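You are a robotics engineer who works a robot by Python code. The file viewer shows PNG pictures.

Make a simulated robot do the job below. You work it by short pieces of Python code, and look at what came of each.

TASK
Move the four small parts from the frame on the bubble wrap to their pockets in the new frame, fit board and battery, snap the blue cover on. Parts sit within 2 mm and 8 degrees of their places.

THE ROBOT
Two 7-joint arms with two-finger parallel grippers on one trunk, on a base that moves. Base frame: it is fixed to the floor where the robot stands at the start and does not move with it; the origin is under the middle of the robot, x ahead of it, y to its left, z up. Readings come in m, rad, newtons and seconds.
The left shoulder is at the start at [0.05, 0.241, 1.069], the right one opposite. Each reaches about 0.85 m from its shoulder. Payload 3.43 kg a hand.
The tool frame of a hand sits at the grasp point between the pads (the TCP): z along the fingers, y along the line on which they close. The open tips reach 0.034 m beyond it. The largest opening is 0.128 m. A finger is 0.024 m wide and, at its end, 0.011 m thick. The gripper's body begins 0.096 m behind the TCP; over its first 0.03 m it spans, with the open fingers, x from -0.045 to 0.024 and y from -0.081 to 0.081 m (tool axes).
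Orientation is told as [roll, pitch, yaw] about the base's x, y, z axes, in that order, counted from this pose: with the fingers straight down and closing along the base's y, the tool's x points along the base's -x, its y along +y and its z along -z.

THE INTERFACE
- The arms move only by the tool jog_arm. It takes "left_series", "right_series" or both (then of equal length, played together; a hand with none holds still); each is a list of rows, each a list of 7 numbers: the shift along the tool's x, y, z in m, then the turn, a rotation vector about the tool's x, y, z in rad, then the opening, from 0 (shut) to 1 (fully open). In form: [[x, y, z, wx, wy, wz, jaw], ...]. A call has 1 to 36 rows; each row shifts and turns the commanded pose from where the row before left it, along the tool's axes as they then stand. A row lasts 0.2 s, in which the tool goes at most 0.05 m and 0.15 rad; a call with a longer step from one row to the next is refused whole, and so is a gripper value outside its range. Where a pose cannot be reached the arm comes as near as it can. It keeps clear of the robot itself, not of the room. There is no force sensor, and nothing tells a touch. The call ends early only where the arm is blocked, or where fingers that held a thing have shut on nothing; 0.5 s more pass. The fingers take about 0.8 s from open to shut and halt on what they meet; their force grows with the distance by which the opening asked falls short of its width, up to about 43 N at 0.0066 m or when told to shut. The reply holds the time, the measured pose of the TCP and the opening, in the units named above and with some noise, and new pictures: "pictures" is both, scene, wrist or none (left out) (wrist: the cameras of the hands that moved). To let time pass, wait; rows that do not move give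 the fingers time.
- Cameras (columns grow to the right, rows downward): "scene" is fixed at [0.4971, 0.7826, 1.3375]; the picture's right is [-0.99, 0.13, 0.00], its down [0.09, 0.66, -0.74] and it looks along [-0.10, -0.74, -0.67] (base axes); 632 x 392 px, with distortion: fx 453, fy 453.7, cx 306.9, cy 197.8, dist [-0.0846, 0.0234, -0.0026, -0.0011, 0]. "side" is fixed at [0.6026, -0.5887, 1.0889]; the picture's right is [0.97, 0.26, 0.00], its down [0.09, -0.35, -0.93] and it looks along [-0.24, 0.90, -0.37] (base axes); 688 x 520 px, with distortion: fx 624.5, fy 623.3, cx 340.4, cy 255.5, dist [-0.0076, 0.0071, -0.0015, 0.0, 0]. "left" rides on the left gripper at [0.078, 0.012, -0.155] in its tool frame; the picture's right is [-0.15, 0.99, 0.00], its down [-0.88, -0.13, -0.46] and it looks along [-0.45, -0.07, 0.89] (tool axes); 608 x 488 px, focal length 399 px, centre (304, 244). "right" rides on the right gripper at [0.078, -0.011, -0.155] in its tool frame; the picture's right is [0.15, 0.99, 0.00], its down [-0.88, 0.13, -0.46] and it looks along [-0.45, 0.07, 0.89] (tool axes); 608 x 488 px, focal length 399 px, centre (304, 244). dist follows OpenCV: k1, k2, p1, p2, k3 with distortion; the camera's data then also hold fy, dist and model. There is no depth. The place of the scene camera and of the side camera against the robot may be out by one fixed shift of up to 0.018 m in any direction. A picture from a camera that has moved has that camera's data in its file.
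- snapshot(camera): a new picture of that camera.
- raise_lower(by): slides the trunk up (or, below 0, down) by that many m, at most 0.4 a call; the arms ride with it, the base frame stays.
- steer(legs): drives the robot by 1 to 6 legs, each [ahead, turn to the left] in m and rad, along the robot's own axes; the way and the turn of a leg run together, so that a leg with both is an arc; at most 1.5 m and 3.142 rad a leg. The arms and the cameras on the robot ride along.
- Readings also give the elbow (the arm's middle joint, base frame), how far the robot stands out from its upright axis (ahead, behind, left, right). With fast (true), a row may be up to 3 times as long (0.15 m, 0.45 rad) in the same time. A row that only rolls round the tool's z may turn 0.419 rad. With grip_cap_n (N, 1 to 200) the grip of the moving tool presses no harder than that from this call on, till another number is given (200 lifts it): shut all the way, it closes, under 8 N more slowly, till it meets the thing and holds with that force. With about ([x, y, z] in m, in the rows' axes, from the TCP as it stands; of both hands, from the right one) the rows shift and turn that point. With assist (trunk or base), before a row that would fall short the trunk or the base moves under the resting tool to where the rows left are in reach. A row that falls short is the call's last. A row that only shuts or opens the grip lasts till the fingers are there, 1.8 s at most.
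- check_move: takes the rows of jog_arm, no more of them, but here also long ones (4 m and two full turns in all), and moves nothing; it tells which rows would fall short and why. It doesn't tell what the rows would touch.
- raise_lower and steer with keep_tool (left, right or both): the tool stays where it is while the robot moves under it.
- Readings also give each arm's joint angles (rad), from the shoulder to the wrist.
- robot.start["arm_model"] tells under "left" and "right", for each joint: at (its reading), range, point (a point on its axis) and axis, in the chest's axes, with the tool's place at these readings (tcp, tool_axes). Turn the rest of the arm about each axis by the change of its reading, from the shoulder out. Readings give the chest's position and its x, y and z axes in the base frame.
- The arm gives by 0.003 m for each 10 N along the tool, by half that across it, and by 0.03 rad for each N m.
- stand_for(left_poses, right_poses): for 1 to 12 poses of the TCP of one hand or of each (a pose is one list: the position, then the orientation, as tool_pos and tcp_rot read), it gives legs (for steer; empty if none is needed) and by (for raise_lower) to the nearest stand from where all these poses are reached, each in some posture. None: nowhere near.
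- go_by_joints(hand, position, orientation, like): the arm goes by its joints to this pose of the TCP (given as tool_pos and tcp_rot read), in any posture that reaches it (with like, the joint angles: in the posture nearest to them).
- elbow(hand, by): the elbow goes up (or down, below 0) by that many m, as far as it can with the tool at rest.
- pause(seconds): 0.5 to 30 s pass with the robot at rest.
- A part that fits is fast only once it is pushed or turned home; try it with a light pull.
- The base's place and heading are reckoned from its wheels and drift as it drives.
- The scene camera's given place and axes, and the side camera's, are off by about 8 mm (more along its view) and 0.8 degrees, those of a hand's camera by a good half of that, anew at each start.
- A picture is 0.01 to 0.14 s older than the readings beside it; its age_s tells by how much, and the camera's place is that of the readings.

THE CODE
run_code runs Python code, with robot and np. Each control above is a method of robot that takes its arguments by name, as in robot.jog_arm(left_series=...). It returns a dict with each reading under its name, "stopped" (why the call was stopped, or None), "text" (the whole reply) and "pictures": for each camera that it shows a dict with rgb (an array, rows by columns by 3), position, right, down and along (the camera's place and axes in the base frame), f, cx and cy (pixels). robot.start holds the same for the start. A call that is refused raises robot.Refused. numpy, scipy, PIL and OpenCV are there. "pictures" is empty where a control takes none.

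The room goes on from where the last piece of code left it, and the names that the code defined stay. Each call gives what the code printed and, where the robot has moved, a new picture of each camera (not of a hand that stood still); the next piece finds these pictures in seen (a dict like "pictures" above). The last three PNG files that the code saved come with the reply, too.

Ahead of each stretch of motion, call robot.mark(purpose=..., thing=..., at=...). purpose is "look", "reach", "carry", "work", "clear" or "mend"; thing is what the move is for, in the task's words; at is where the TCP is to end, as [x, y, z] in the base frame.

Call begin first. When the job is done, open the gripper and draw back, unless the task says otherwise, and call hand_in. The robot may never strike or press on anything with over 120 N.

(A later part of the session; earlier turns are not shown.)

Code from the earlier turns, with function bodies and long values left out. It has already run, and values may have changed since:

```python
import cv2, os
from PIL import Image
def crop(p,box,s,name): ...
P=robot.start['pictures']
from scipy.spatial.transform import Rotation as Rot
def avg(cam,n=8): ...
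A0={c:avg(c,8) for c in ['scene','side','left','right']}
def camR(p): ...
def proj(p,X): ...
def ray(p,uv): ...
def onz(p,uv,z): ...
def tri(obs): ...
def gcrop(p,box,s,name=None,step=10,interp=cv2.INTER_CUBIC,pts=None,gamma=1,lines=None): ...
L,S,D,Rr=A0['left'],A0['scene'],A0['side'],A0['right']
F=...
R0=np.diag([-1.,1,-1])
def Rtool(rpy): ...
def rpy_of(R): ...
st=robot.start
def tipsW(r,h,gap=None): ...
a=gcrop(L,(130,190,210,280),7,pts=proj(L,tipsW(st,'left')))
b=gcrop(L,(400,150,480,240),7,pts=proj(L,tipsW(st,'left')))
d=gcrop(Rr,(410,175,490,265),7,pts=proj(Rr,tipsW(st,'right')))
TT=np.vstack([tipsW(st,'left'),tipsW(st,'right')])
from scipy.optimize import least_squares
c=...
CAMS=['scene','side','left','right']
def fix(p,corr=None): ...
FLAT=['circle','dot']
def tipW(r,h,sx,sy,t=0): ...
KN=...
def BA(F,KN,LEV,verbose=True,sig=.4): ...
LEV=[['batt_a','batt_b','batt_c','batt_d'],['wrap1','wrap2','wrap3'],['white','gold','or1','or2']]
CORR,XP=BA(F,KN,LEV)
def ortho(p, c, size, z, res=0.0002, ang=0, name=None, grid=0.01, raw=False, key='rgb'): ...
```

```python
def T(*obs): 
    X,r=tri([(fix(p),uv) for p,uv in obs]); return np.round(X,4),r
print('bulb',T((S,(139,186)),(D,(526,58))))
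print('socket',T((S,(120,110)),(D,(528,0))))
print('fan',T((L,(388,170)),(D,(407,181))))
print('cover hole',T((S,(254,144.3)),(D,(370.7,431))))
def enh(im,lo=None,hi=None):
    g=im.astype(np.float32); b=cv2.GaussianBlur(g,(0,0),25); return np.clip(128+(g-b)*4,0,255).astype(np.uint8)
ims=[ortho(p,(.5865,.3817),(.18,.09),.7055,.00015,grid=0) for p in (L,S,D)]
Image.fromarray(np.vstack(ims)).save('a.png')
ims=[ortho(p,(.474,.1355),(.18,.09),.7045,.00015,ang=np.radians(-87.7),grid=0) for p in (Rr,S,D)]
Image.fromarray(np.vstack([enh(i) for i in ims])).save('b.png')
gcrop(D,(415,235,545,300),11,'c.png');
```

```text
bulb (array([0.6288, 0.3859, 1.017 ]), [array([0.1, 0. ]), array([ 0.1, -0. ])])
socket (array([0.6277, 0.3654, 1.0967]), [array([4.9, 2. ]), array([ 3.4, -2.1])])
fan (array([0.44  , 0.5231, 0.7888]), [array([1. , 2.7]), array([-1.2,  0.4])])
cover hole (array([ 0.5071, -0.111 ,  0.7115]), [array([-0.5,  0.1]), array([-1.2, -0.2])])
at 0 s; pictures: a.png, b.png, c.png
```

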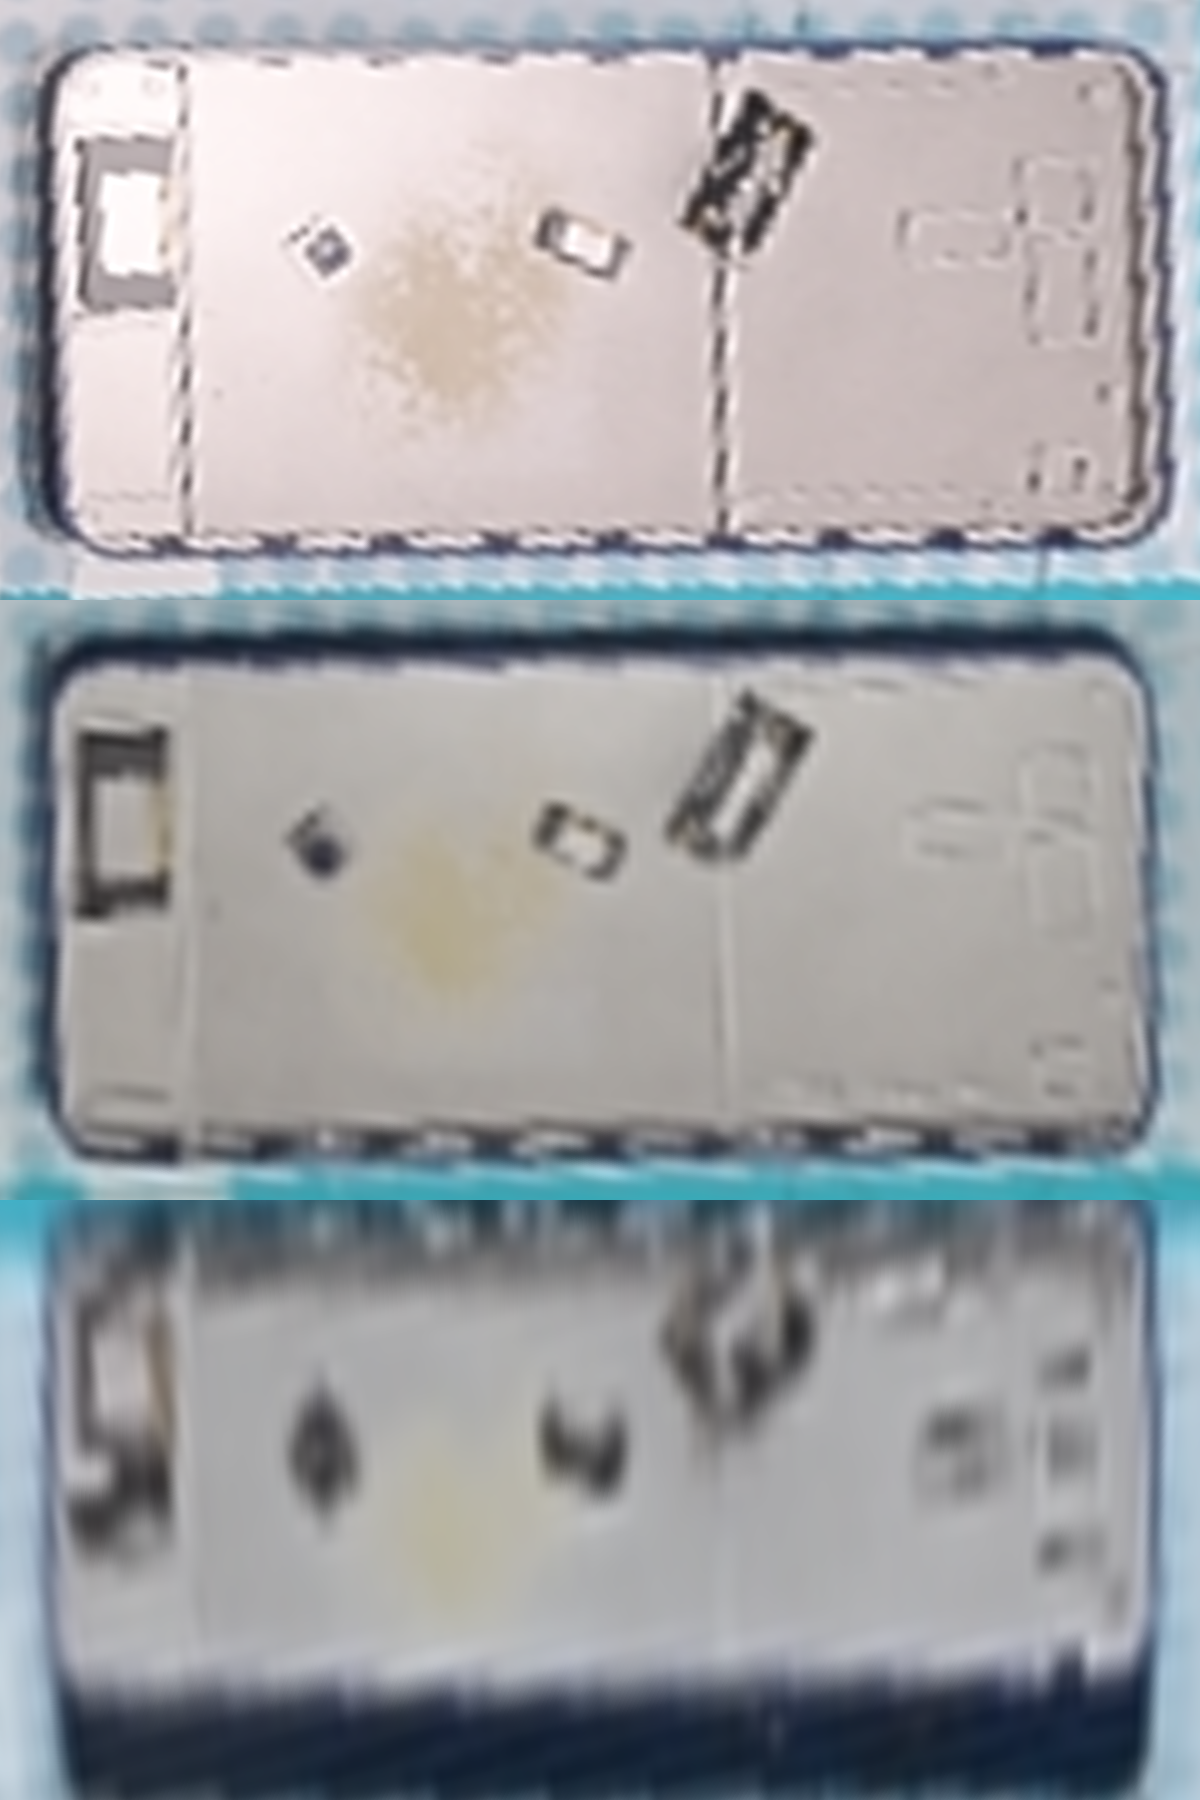

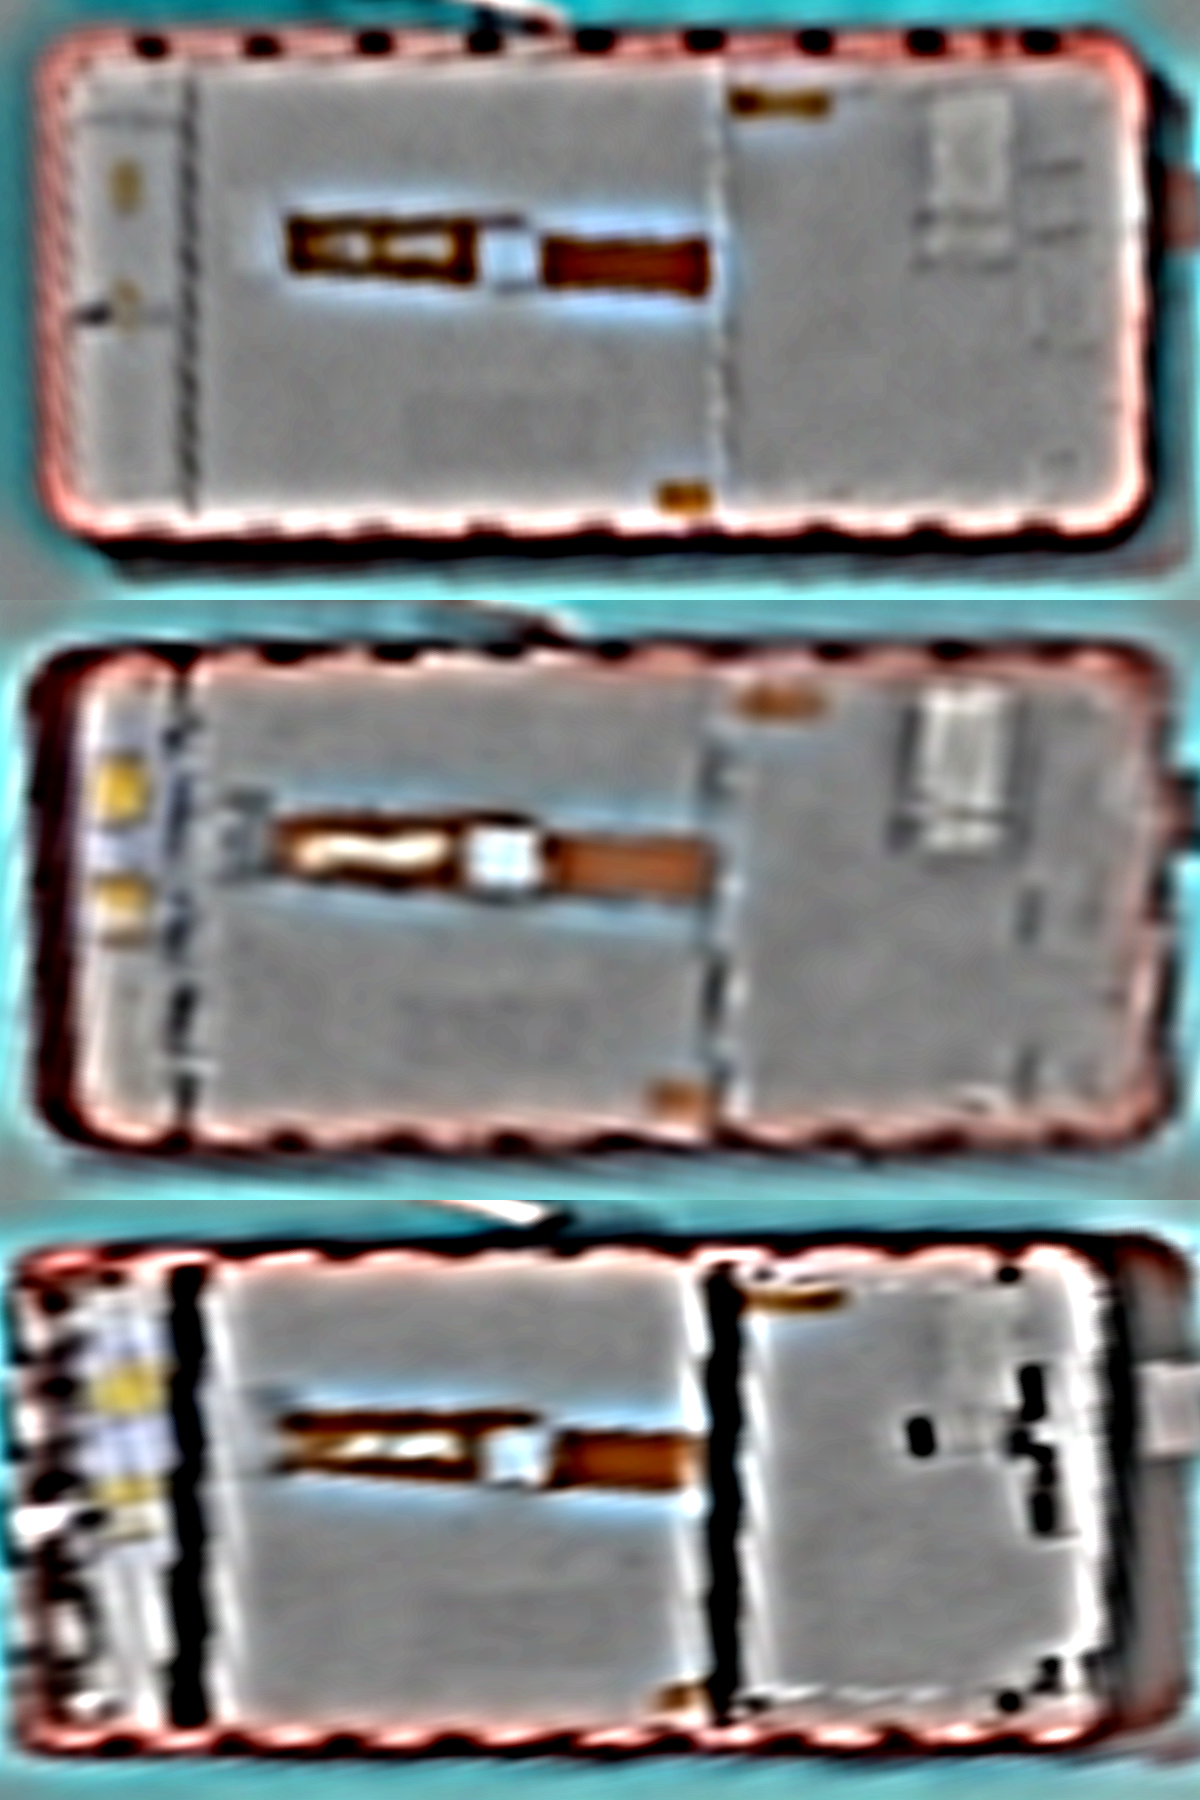

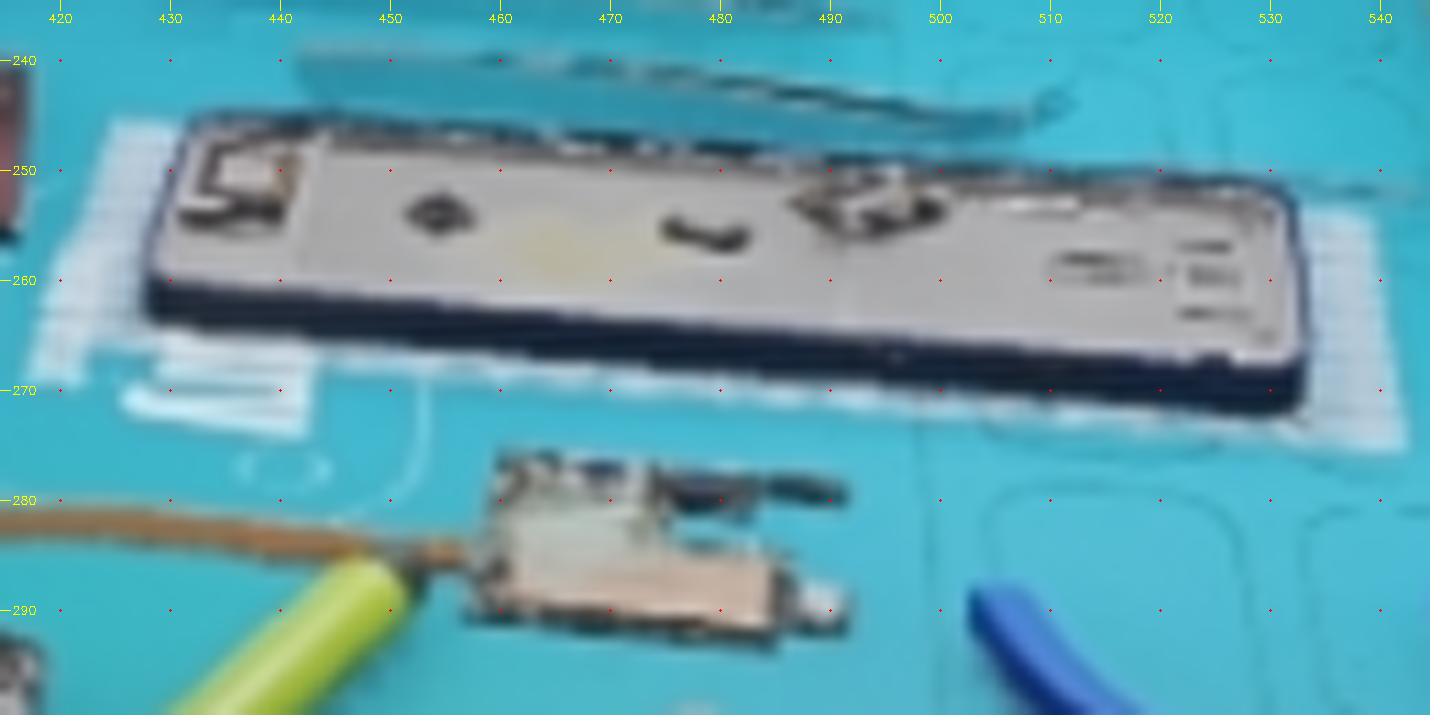

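```python
AM=st['arm_model']
def FK(h,q,chest=(0,0,1.069)):
    m=AM[h]; pts=np.array(m['point']+[m['tcp']]); ax=np.array(m['axis']); Rt=np.array(m['tool_axes']).T
    for i in range(7):
        R=Rot.from_rotvec(ax[i]/np.linalg.norm(ax[i])*(q[i]-m['at'][i])).as_matrix()
        pts[i+1:]=(pts[i+1:]-pts[i])@R.T+pts[i]; ax[i+1:]=ax[i+1:]@R.T; Rt=R@Rt
    return pts+np.array(chest),ax,Rt
pts,ax,_=FK('left',st['left_joint angles'])
def circ(c,n,r,k=40):
    n=np.array(n,float);n/=np.linalg.norm(n); a=np.cross(n,[.3,.5,.8]);a/=np.linalg.norm(a);b=np.cross(n,a);t=np.linspace(0,2*np.pi,k)
    return np.array(c)+r*(np.outer(np.cos(t),a)+np.outer(np.sin(t),b))
Sf,Df=fix(S),fix(D)
BULB=np.array([.6288,.3859,1.012])
ls=[proj(Sf,circ(pts[5]+s*ax[5],ax[5],.032)) for s in(-.035,.035)]+[proj(Sf,circ(pts[6]-[0,0,d],[0,0,1],.035)) for d in(0,.03)]+[proj(Sf,circ(BULB,BULB-Sf['position'],.038))]
gcrop(S,(60,0,500,340),3,'a.png',step=20,lines=ls,pts=proj(Sf,pts[4:]))
gcrop(D,(340,0,580,140),5,'b.png',lines=[proj(Df,circ(BULB,BULB-Df['position'],.038))]);
```

```text
at 0 s; pictures: a.png, b.png
```

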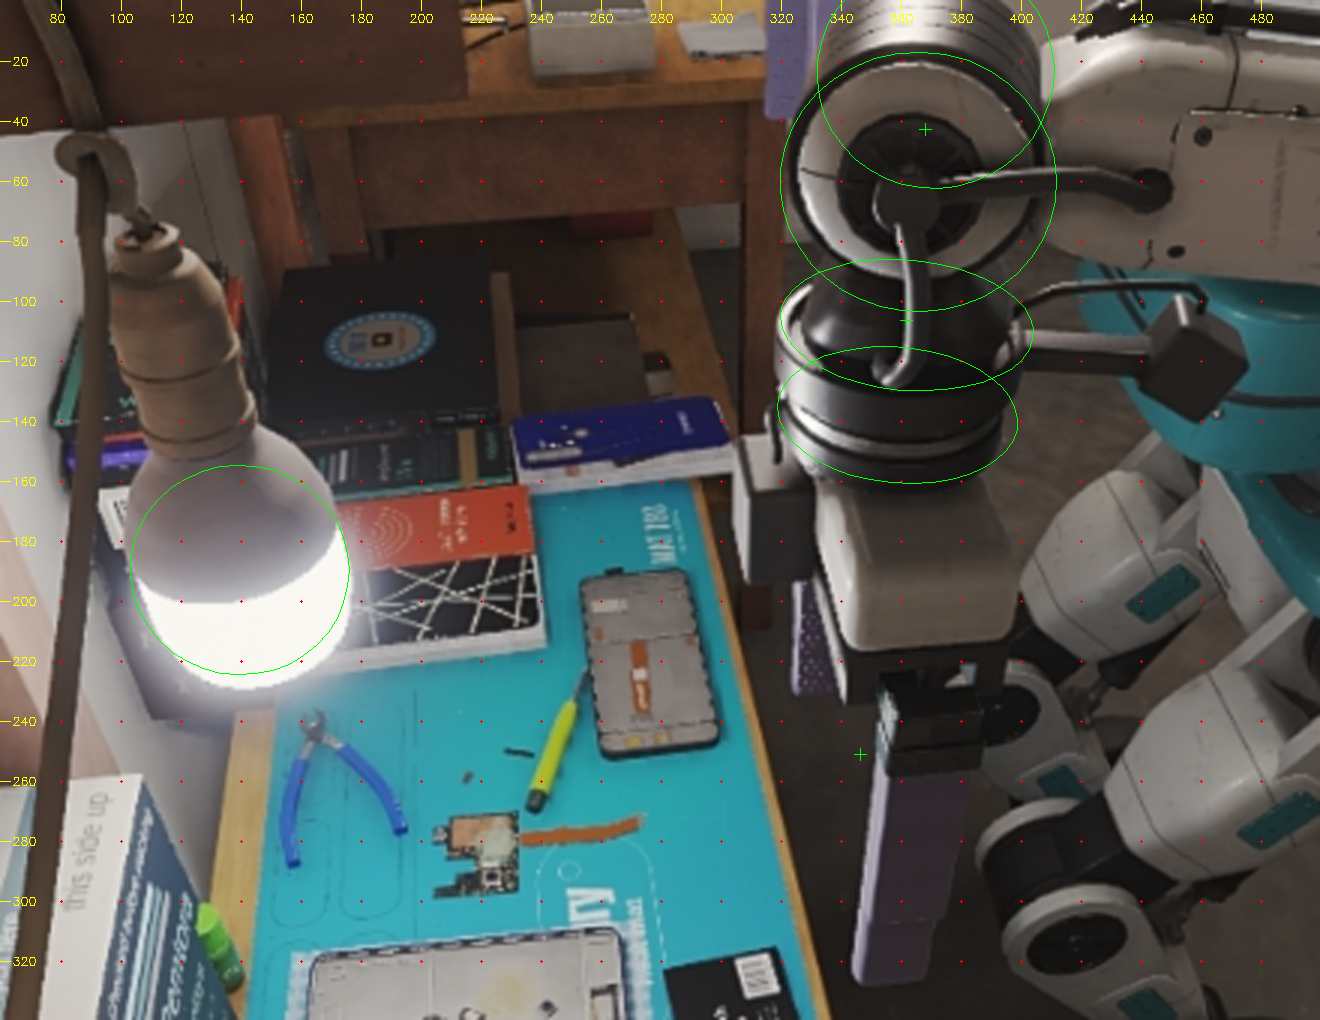

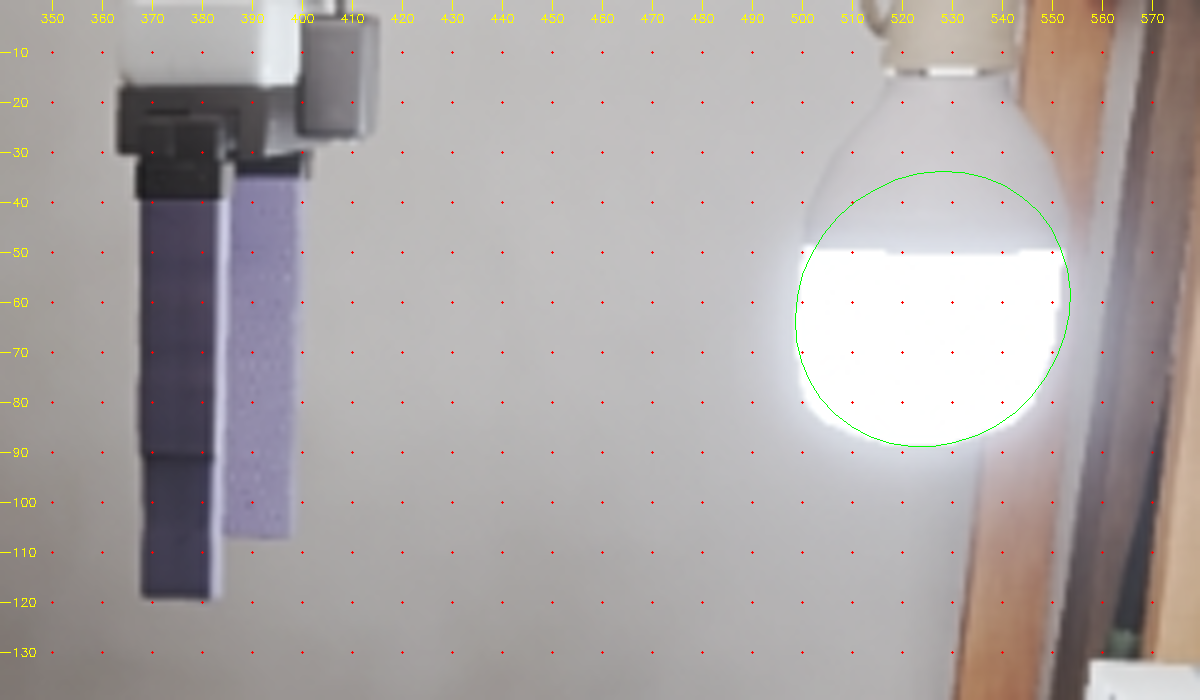

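```python
from scipy.spatial.transform import Slerp
TIP=np.array([0,0,.034]); GMAX=.128
CMD={h:dict(p=np.array(AM[h]['tcp'])+[0,0,1.069],R=Rot.from_matrix(np.array(AM[h]['tool_axes']).T).as_matrix(),g=GMAX) for h in('left','right')}
def Ry(yaw,tilt=0,roll=0):
    # yaw about base z (deg); tilt about the closing axis (deg, + leans the wrist toward the camera side)
    return Rot.from_euler('z',yaw,degrees=True).as_matrix()@Rot.from_euler('y',-tilt,degrees=True).as_matrix()@Rot.from_euler('x',roll,degrees=True).as_matrix()@R0
def tipof(c): return c['p']+c['R']@TIP
def plan(h,wps,v=.04,w=.13,rad=.03,nmin=1):
    c=CMD[h]; W=[(tipof(c),c['R'],c['g'])]
    for p,R,g in wps: W.append((np.array(p,float) if p is not None else W[-1][0],R if R is not None else W[-1][1],g if g is not None else W[-1][2]))
    Ps=np.array([x[0] for x in W]);Rs=Rot.from_matrix([x[1] for x in W]);Gs=np.array([x[2] for x in W])
    dl=np.linalg.norm(np.diff(Ps,axis=0),axis=1); da=(Rs[:-1].inv()*Rs[1:]).magnitude()
    seg=np.maximum(np.maximum(dl/v,da/w),1e-6); s=np.r_[0,np.cumsum(seg)]; sl=Slerp(s,Rs)
    lin=lambda t:np.array([np.interp(t,s,Ps[:,i]) for i in range(3)])
    def pos(t):
        for k in range(1,len(W)-1):
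            a=min(.5,rad/max(dl[k-1],1e-9))*seg[k-1]; b=min(.5,rad/max(dl[k],1e-9))*seg[k]
            if s[k]-a<t<s[k]+b:
                u=(t-s[k]+a)/(a+b); return (1-u)**2*lin(s[k]-a)+2*u*(1-u)*Ps[k]+u*u*lin(s[k]+b)
        return lin(t)
    n=max(nmin,1)
    while True:
        wt=np.minimum(1,np.minimum(np.arange(n)+.8,np.arange(n)[::-1]+.6)/2.2)
        if wt.sum()>=s[-1]: break
        n+=1
    ts=np.minimum(np.cumsum(wt)/wt.sum()*s[-1],s[-1]); out=[]
    for t in ts:
        R=sl(t).as_matrix(); out.append((pos(t)-R@TIP,R,float(np.interp(t,s,Gs))))
    return out
def rows_of(h,poses):
    p,R=CMD[h]['p'],CMD[h]['R']; rows=[]
    for p2,R2,g in poses:
        rows.append([float(x) for x in np.r_[R.T@(p2-p),Rot.from_matrix(R.T@R2).as_rotvec(),np.clip(g/GMAX,0,1)]]); p,R=p2,R2
    return rows
LOG=[]
def status(r,hs):
    for h in hs:
        Rm=Rtool(r[h+'_tcp_rot']); tm=np.array(r[h+'_tool_pos'])+Rm@TIP
        print(h,'t',r['time'],'tip cmd',np.round(tipof(CMD[h]),4),'read-cmd mm',np.round((tm-tipof(CMD[h]))*1e3,1),'rot err deg',np.round(np.degrees(Rot.from_matrix(Rm@CMD[h]['R'].T).as_rotvec()),2),'gap',r[h+'_finger_gap'],'stopped',r['stopped'])
def run(pl,**kw):
    global last
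    n=max(len(v) for v in pl.values()); args={}
    for h,ps in pl.items(): args[h+'_series']=rows_of(h,list(ps)+[ps[-1]]*(n-len(ps)))
    r=robot.jog_arm(**args,**kw)
    for h,ps in pl.items(): CMD[h]=dict(p=ps[-1][0],R=ps[-1][1],g=ps[-1][2])
    LOG.append((r,{h:dict(CMD[h]) for h in CMD})); last=r; status(r,pl)
    if r['stopped']: print(r['text'])
    return r
def mark(purpose,thing,ps): robot.mark(purpose=purpose,thing=thing,at=[float(x) for x in ps[-1][0]])
def snap(c,n=6):
    q=avg(c,n); q['cam']=c; q['read']=last; q['cmd']={h:dict(CMD[h]) for h in CMD}; return q
ps=plan('left',[((.5155,.3935,.742),Ry(0),.085)])
print(len(ps),robot.check_move(left_series=rows_of('left',ps))['text'])
mark('reach','small part (speaker) in the frame on the bubble wrap',ps)
r=run({'left':ps}); print(r['text'])
L1=snap('left',10); S1=snap('scene',2); D1=snap('side',2)
print([p['position'] for p in L1['all']][:3],L1['along'])
ortho(L1,(.5865,.3817),(.18,.09),.7065,.00012,name='a.png');
```

```text
8 every row is in reach
left t 2.4 tip cmd [0.5155 0.3935 0.742 ] read-cmd mm [-0.3  0.1  0.1] rot err deg [ 0.06 -0.29 -0.06] gap 0.0838 stopped None
time: 2.4
left_tool_pos: [0.515, 0.3936, 0.7761]
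left_tcp_rot: [0.001, -0.005, -0.001]
left_finger_gap: 0.0838
left_joint angles: [-1.107, 2.34, 0.592, 1.401, 2.051, -1.044, 0.307]
left_elbow: [0.2586, 0.4569, 1.155]
right_tool_pos: [0.3684, 0.0555, 1.0396]
right_tcp_rot: [0.002, 0.0, -0.003]
right_finger_gap: 0.1282
right_joint angles: [1.906, 0.016, -1.278, 1.457, -1.255, 1.888, -1.599]
right_elbow: [0.3402, -0.2244, 1.1751]
left joints allow a turn about the tool's z of: [3.316, -2.793]
trunk travel left (down, up): [-0.24, 0.161]
robot x, y, heading: [-0.0017, -0.0006, -0.002]
stands out: [0.56, 0.28, 0.527, 0.297]
chest position: [-0.0004, 0.0005, 1.069]
chest axes: [[1.0, 0.0, -0.0001], [0.0, 1.0, 0.0], [0.0001, 0.0, 1.0]]
[array([0.4362, 0.4051, 0.9303]), array([0.4362, 0.4051, 0.9303]), array([0.4362, 0.4051, 0.9303])] [ 0.4558 -0.0646 -0.8878]
at 2 s; pictures: scene, left, side, a.png
```

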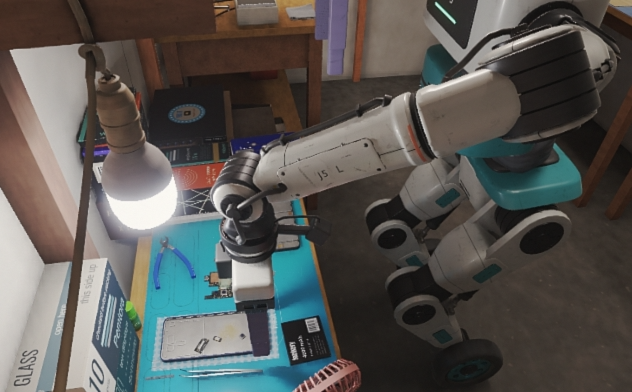

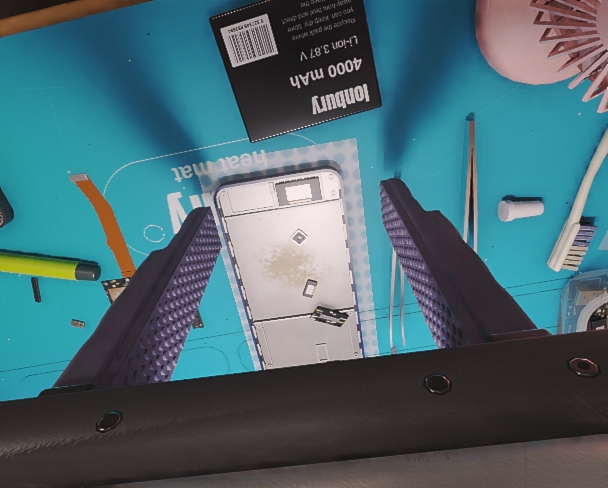

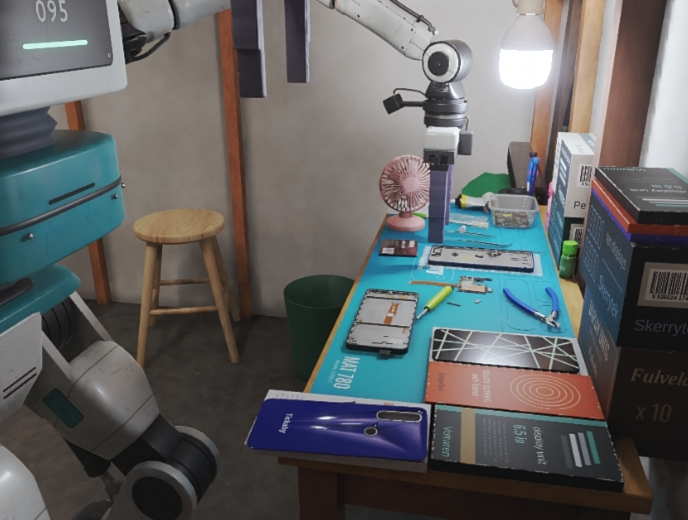

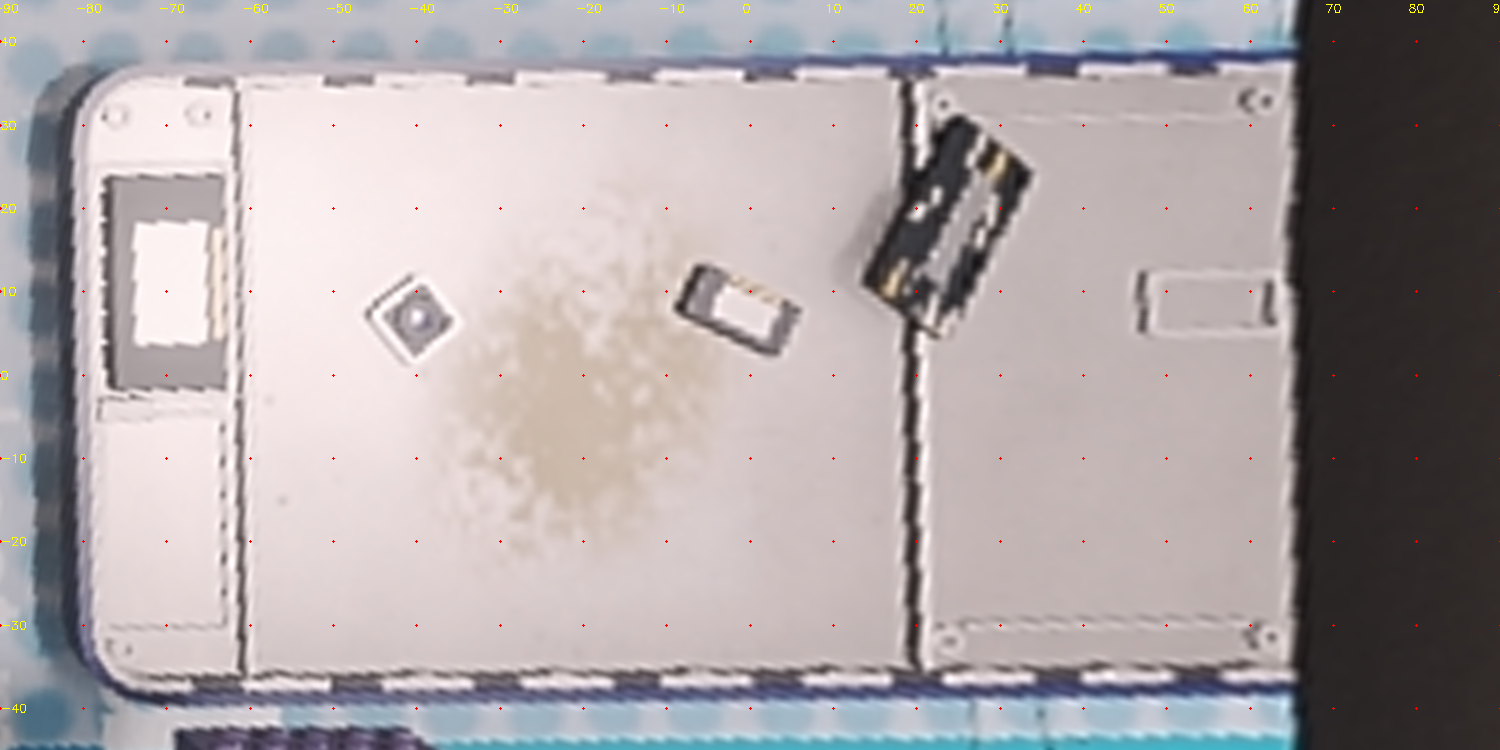

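```python
gcrop(L1,(260,165,345,255),13,'a.png',step=5)
gcrop(L1,(290,270,365,335),16,'b.png',step=5)
gcrop(L1,(130,0,430,270),5,'c.png',step=10);
```

```text
at 2 s; pictures: a.png, b.png, c.png
```

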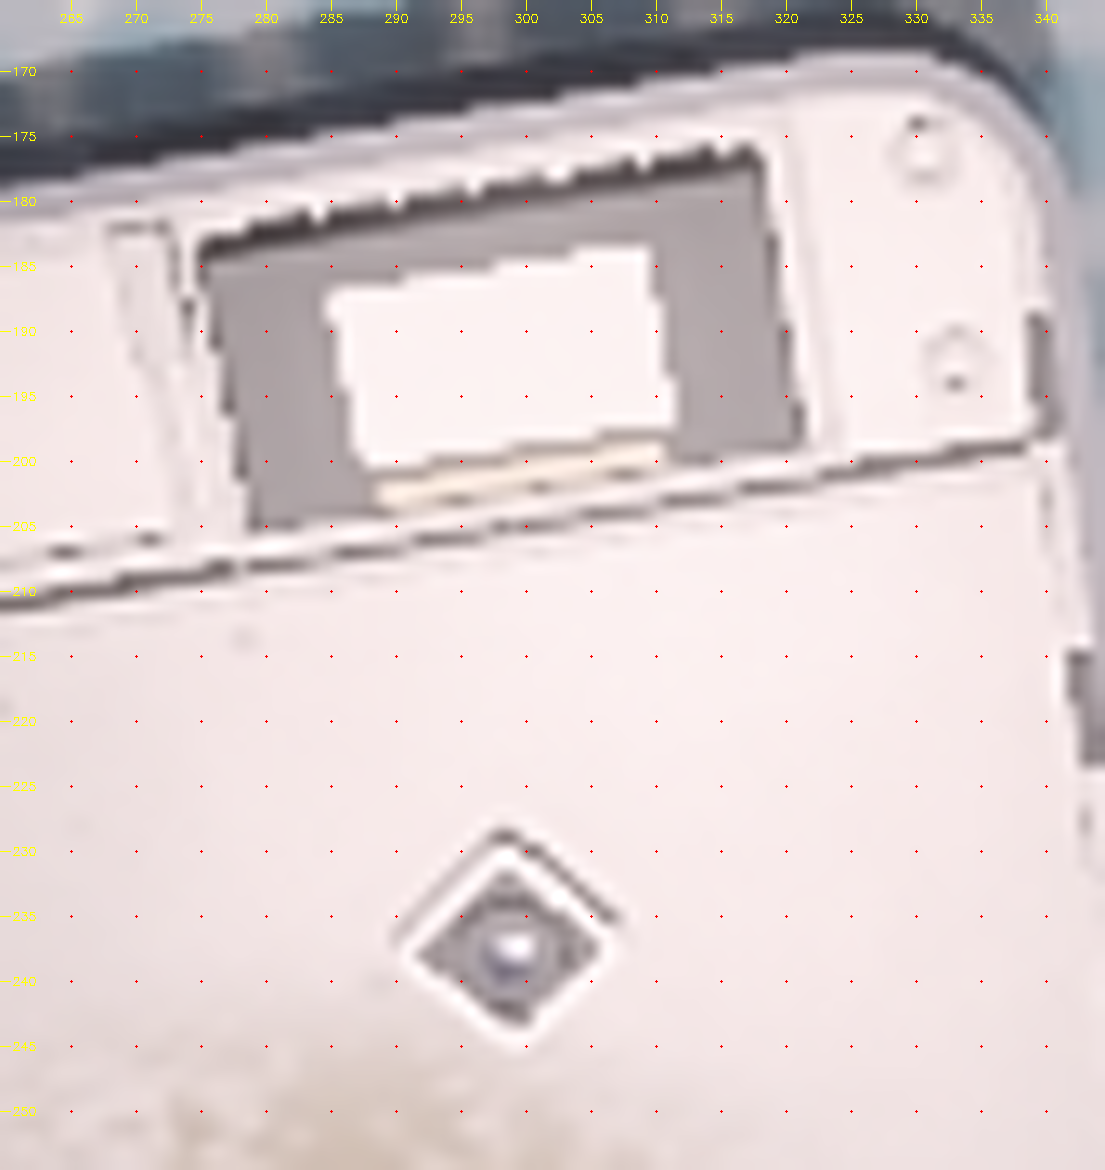

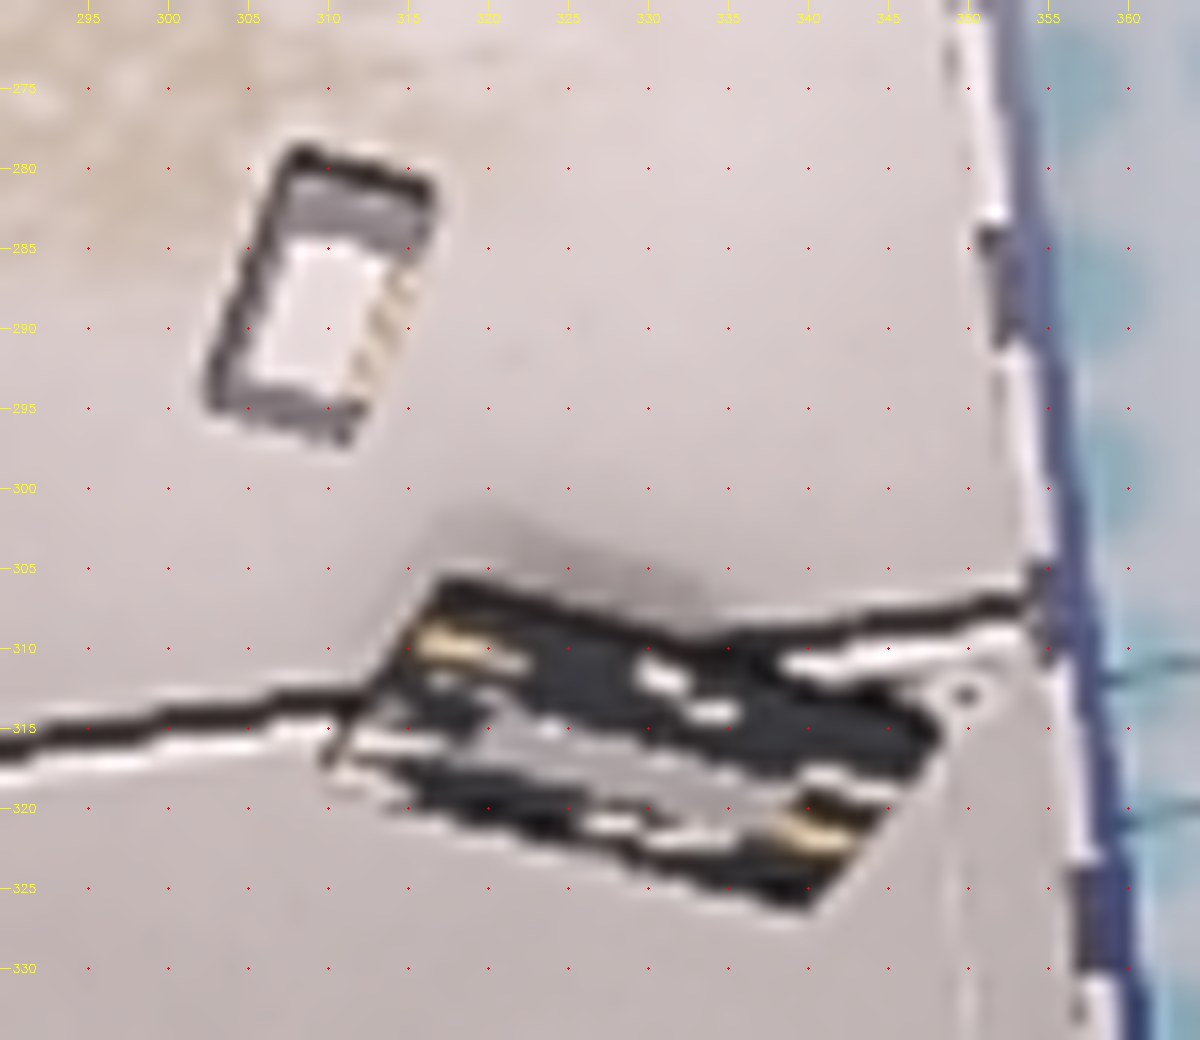

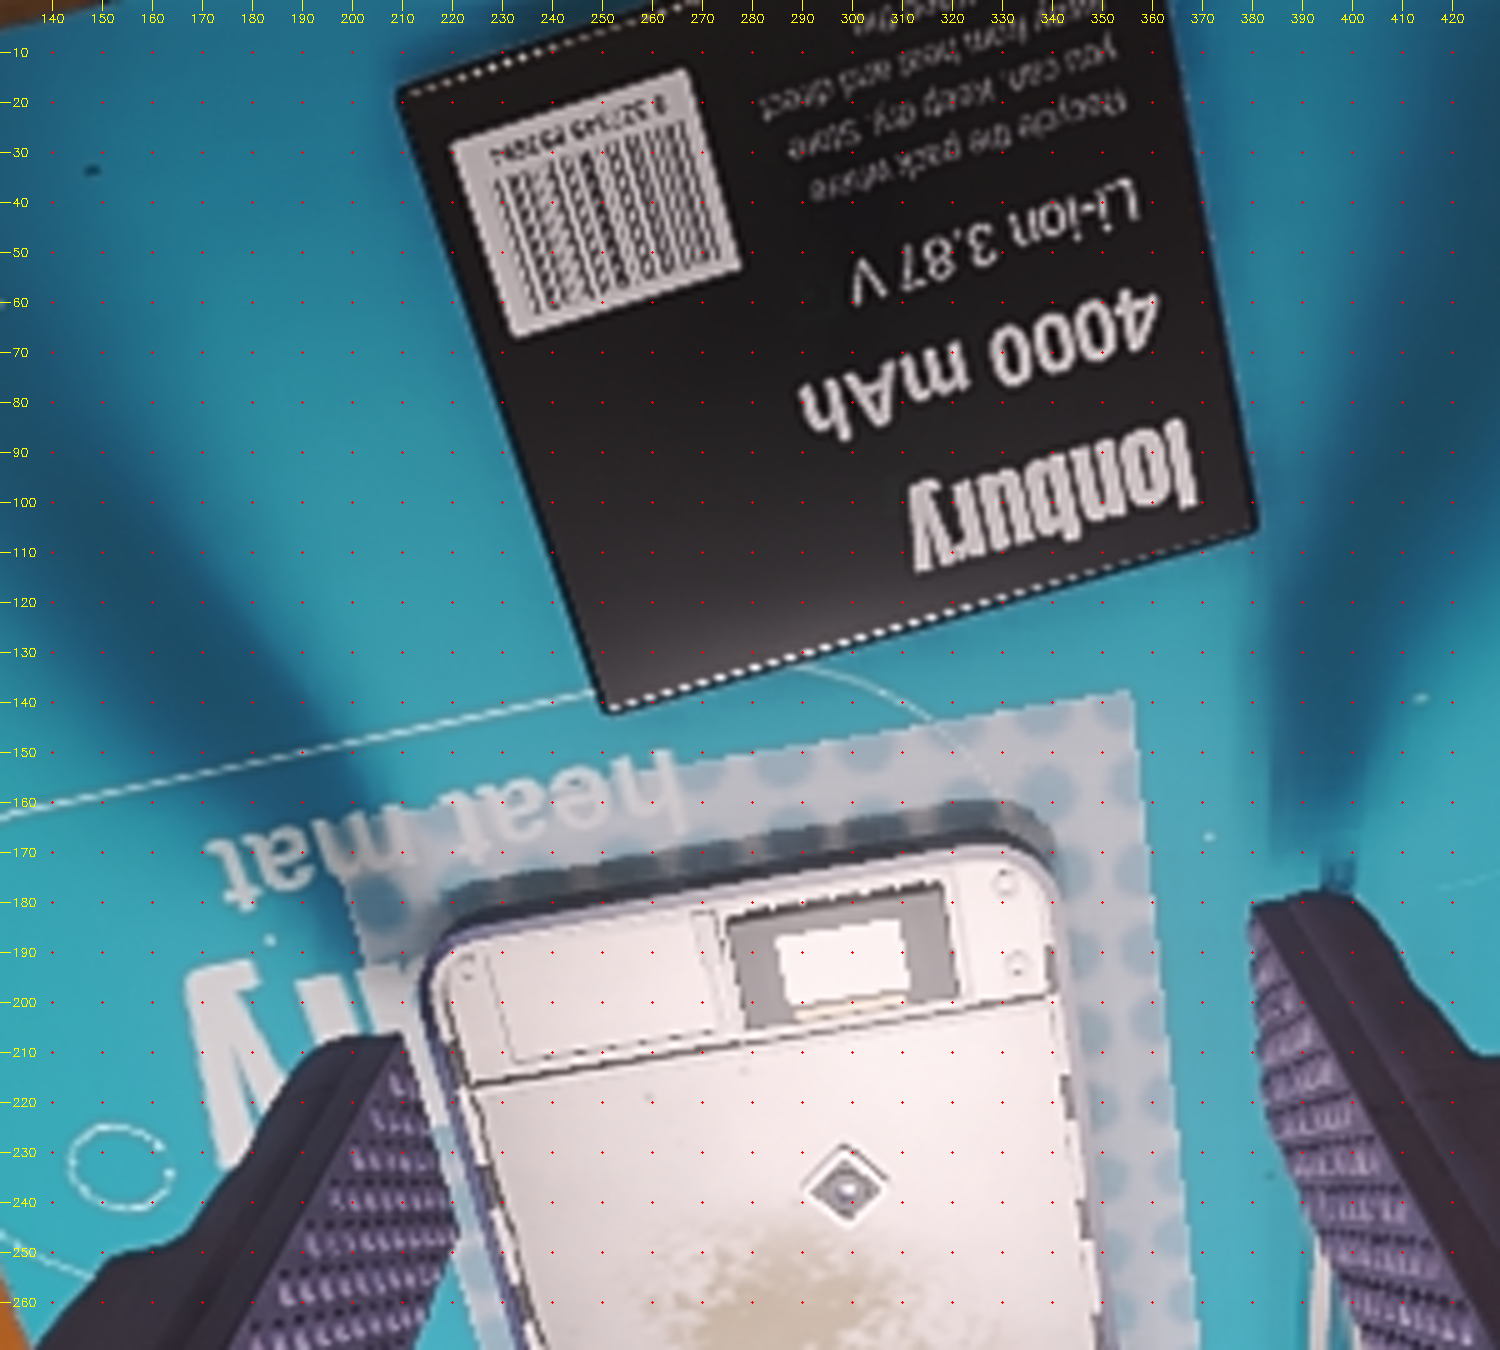

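```python
TT=np.array([tipW(last,'left',sx,sy) for sx in(-1,1) for sy in(-1,1)])
a=gcrop(D1,(415,215,465,265),14,step=5,pts=proj(fix(D1),TT))
b=gcrop(S1,(235,305,285,355),14,step=5,pts=proj(fix(S1),TT))
Image.fromarray(np.hstack([a,b])).save('a.png')
print(proj(fix(L1),TT),proj(fix(D1),TT),proj(fix(S1),TT))
a=gcrop(L,(215,140,265,190),14,step=5); b=gcrop(L,(242,218,292,268),14,step=5)
c=gcrop(L,(258,270,308,320),14,step=5); d=gcrop(S,(185,320,235,370),14,step=5)
Image.fromarray(np.vstack([np.hstack([a,b]),np.hstack([c,d])])).save('b.png')
a=gcrop(L1,(190,200,240,255),12,step=5,pts=proj(fix(L1),TT)); b=gcrop(L1,(365,172,415,227+0),12,step=5,pts=proj(fix(L1),TT))
c=gcrop(L1,(20,165,220,345),6,step=10)
Image.fromarray(np.vstack([np.hstack([a,b]),c])).save('c.png')
```

```text
[[224.2433835  244.67065126]
 [383.22849003 222.3597069 ]
 [212.7001468  202.5412917 ]
 [380.25316257 177.86084614]] [[442.5746362  239.87376907]
 [447.64214231 223.54159069]
 [427.44547257 238.77348257]
 [433.5500665  222.60495668]] [[250.61612435 300.94483712]
 [252.70754675 349.07188283]
 [265.95757899 299.59190335]
 [269.42017445 347.45129373]]
at 2 s; pictures: a.png, b.png, c.png
```

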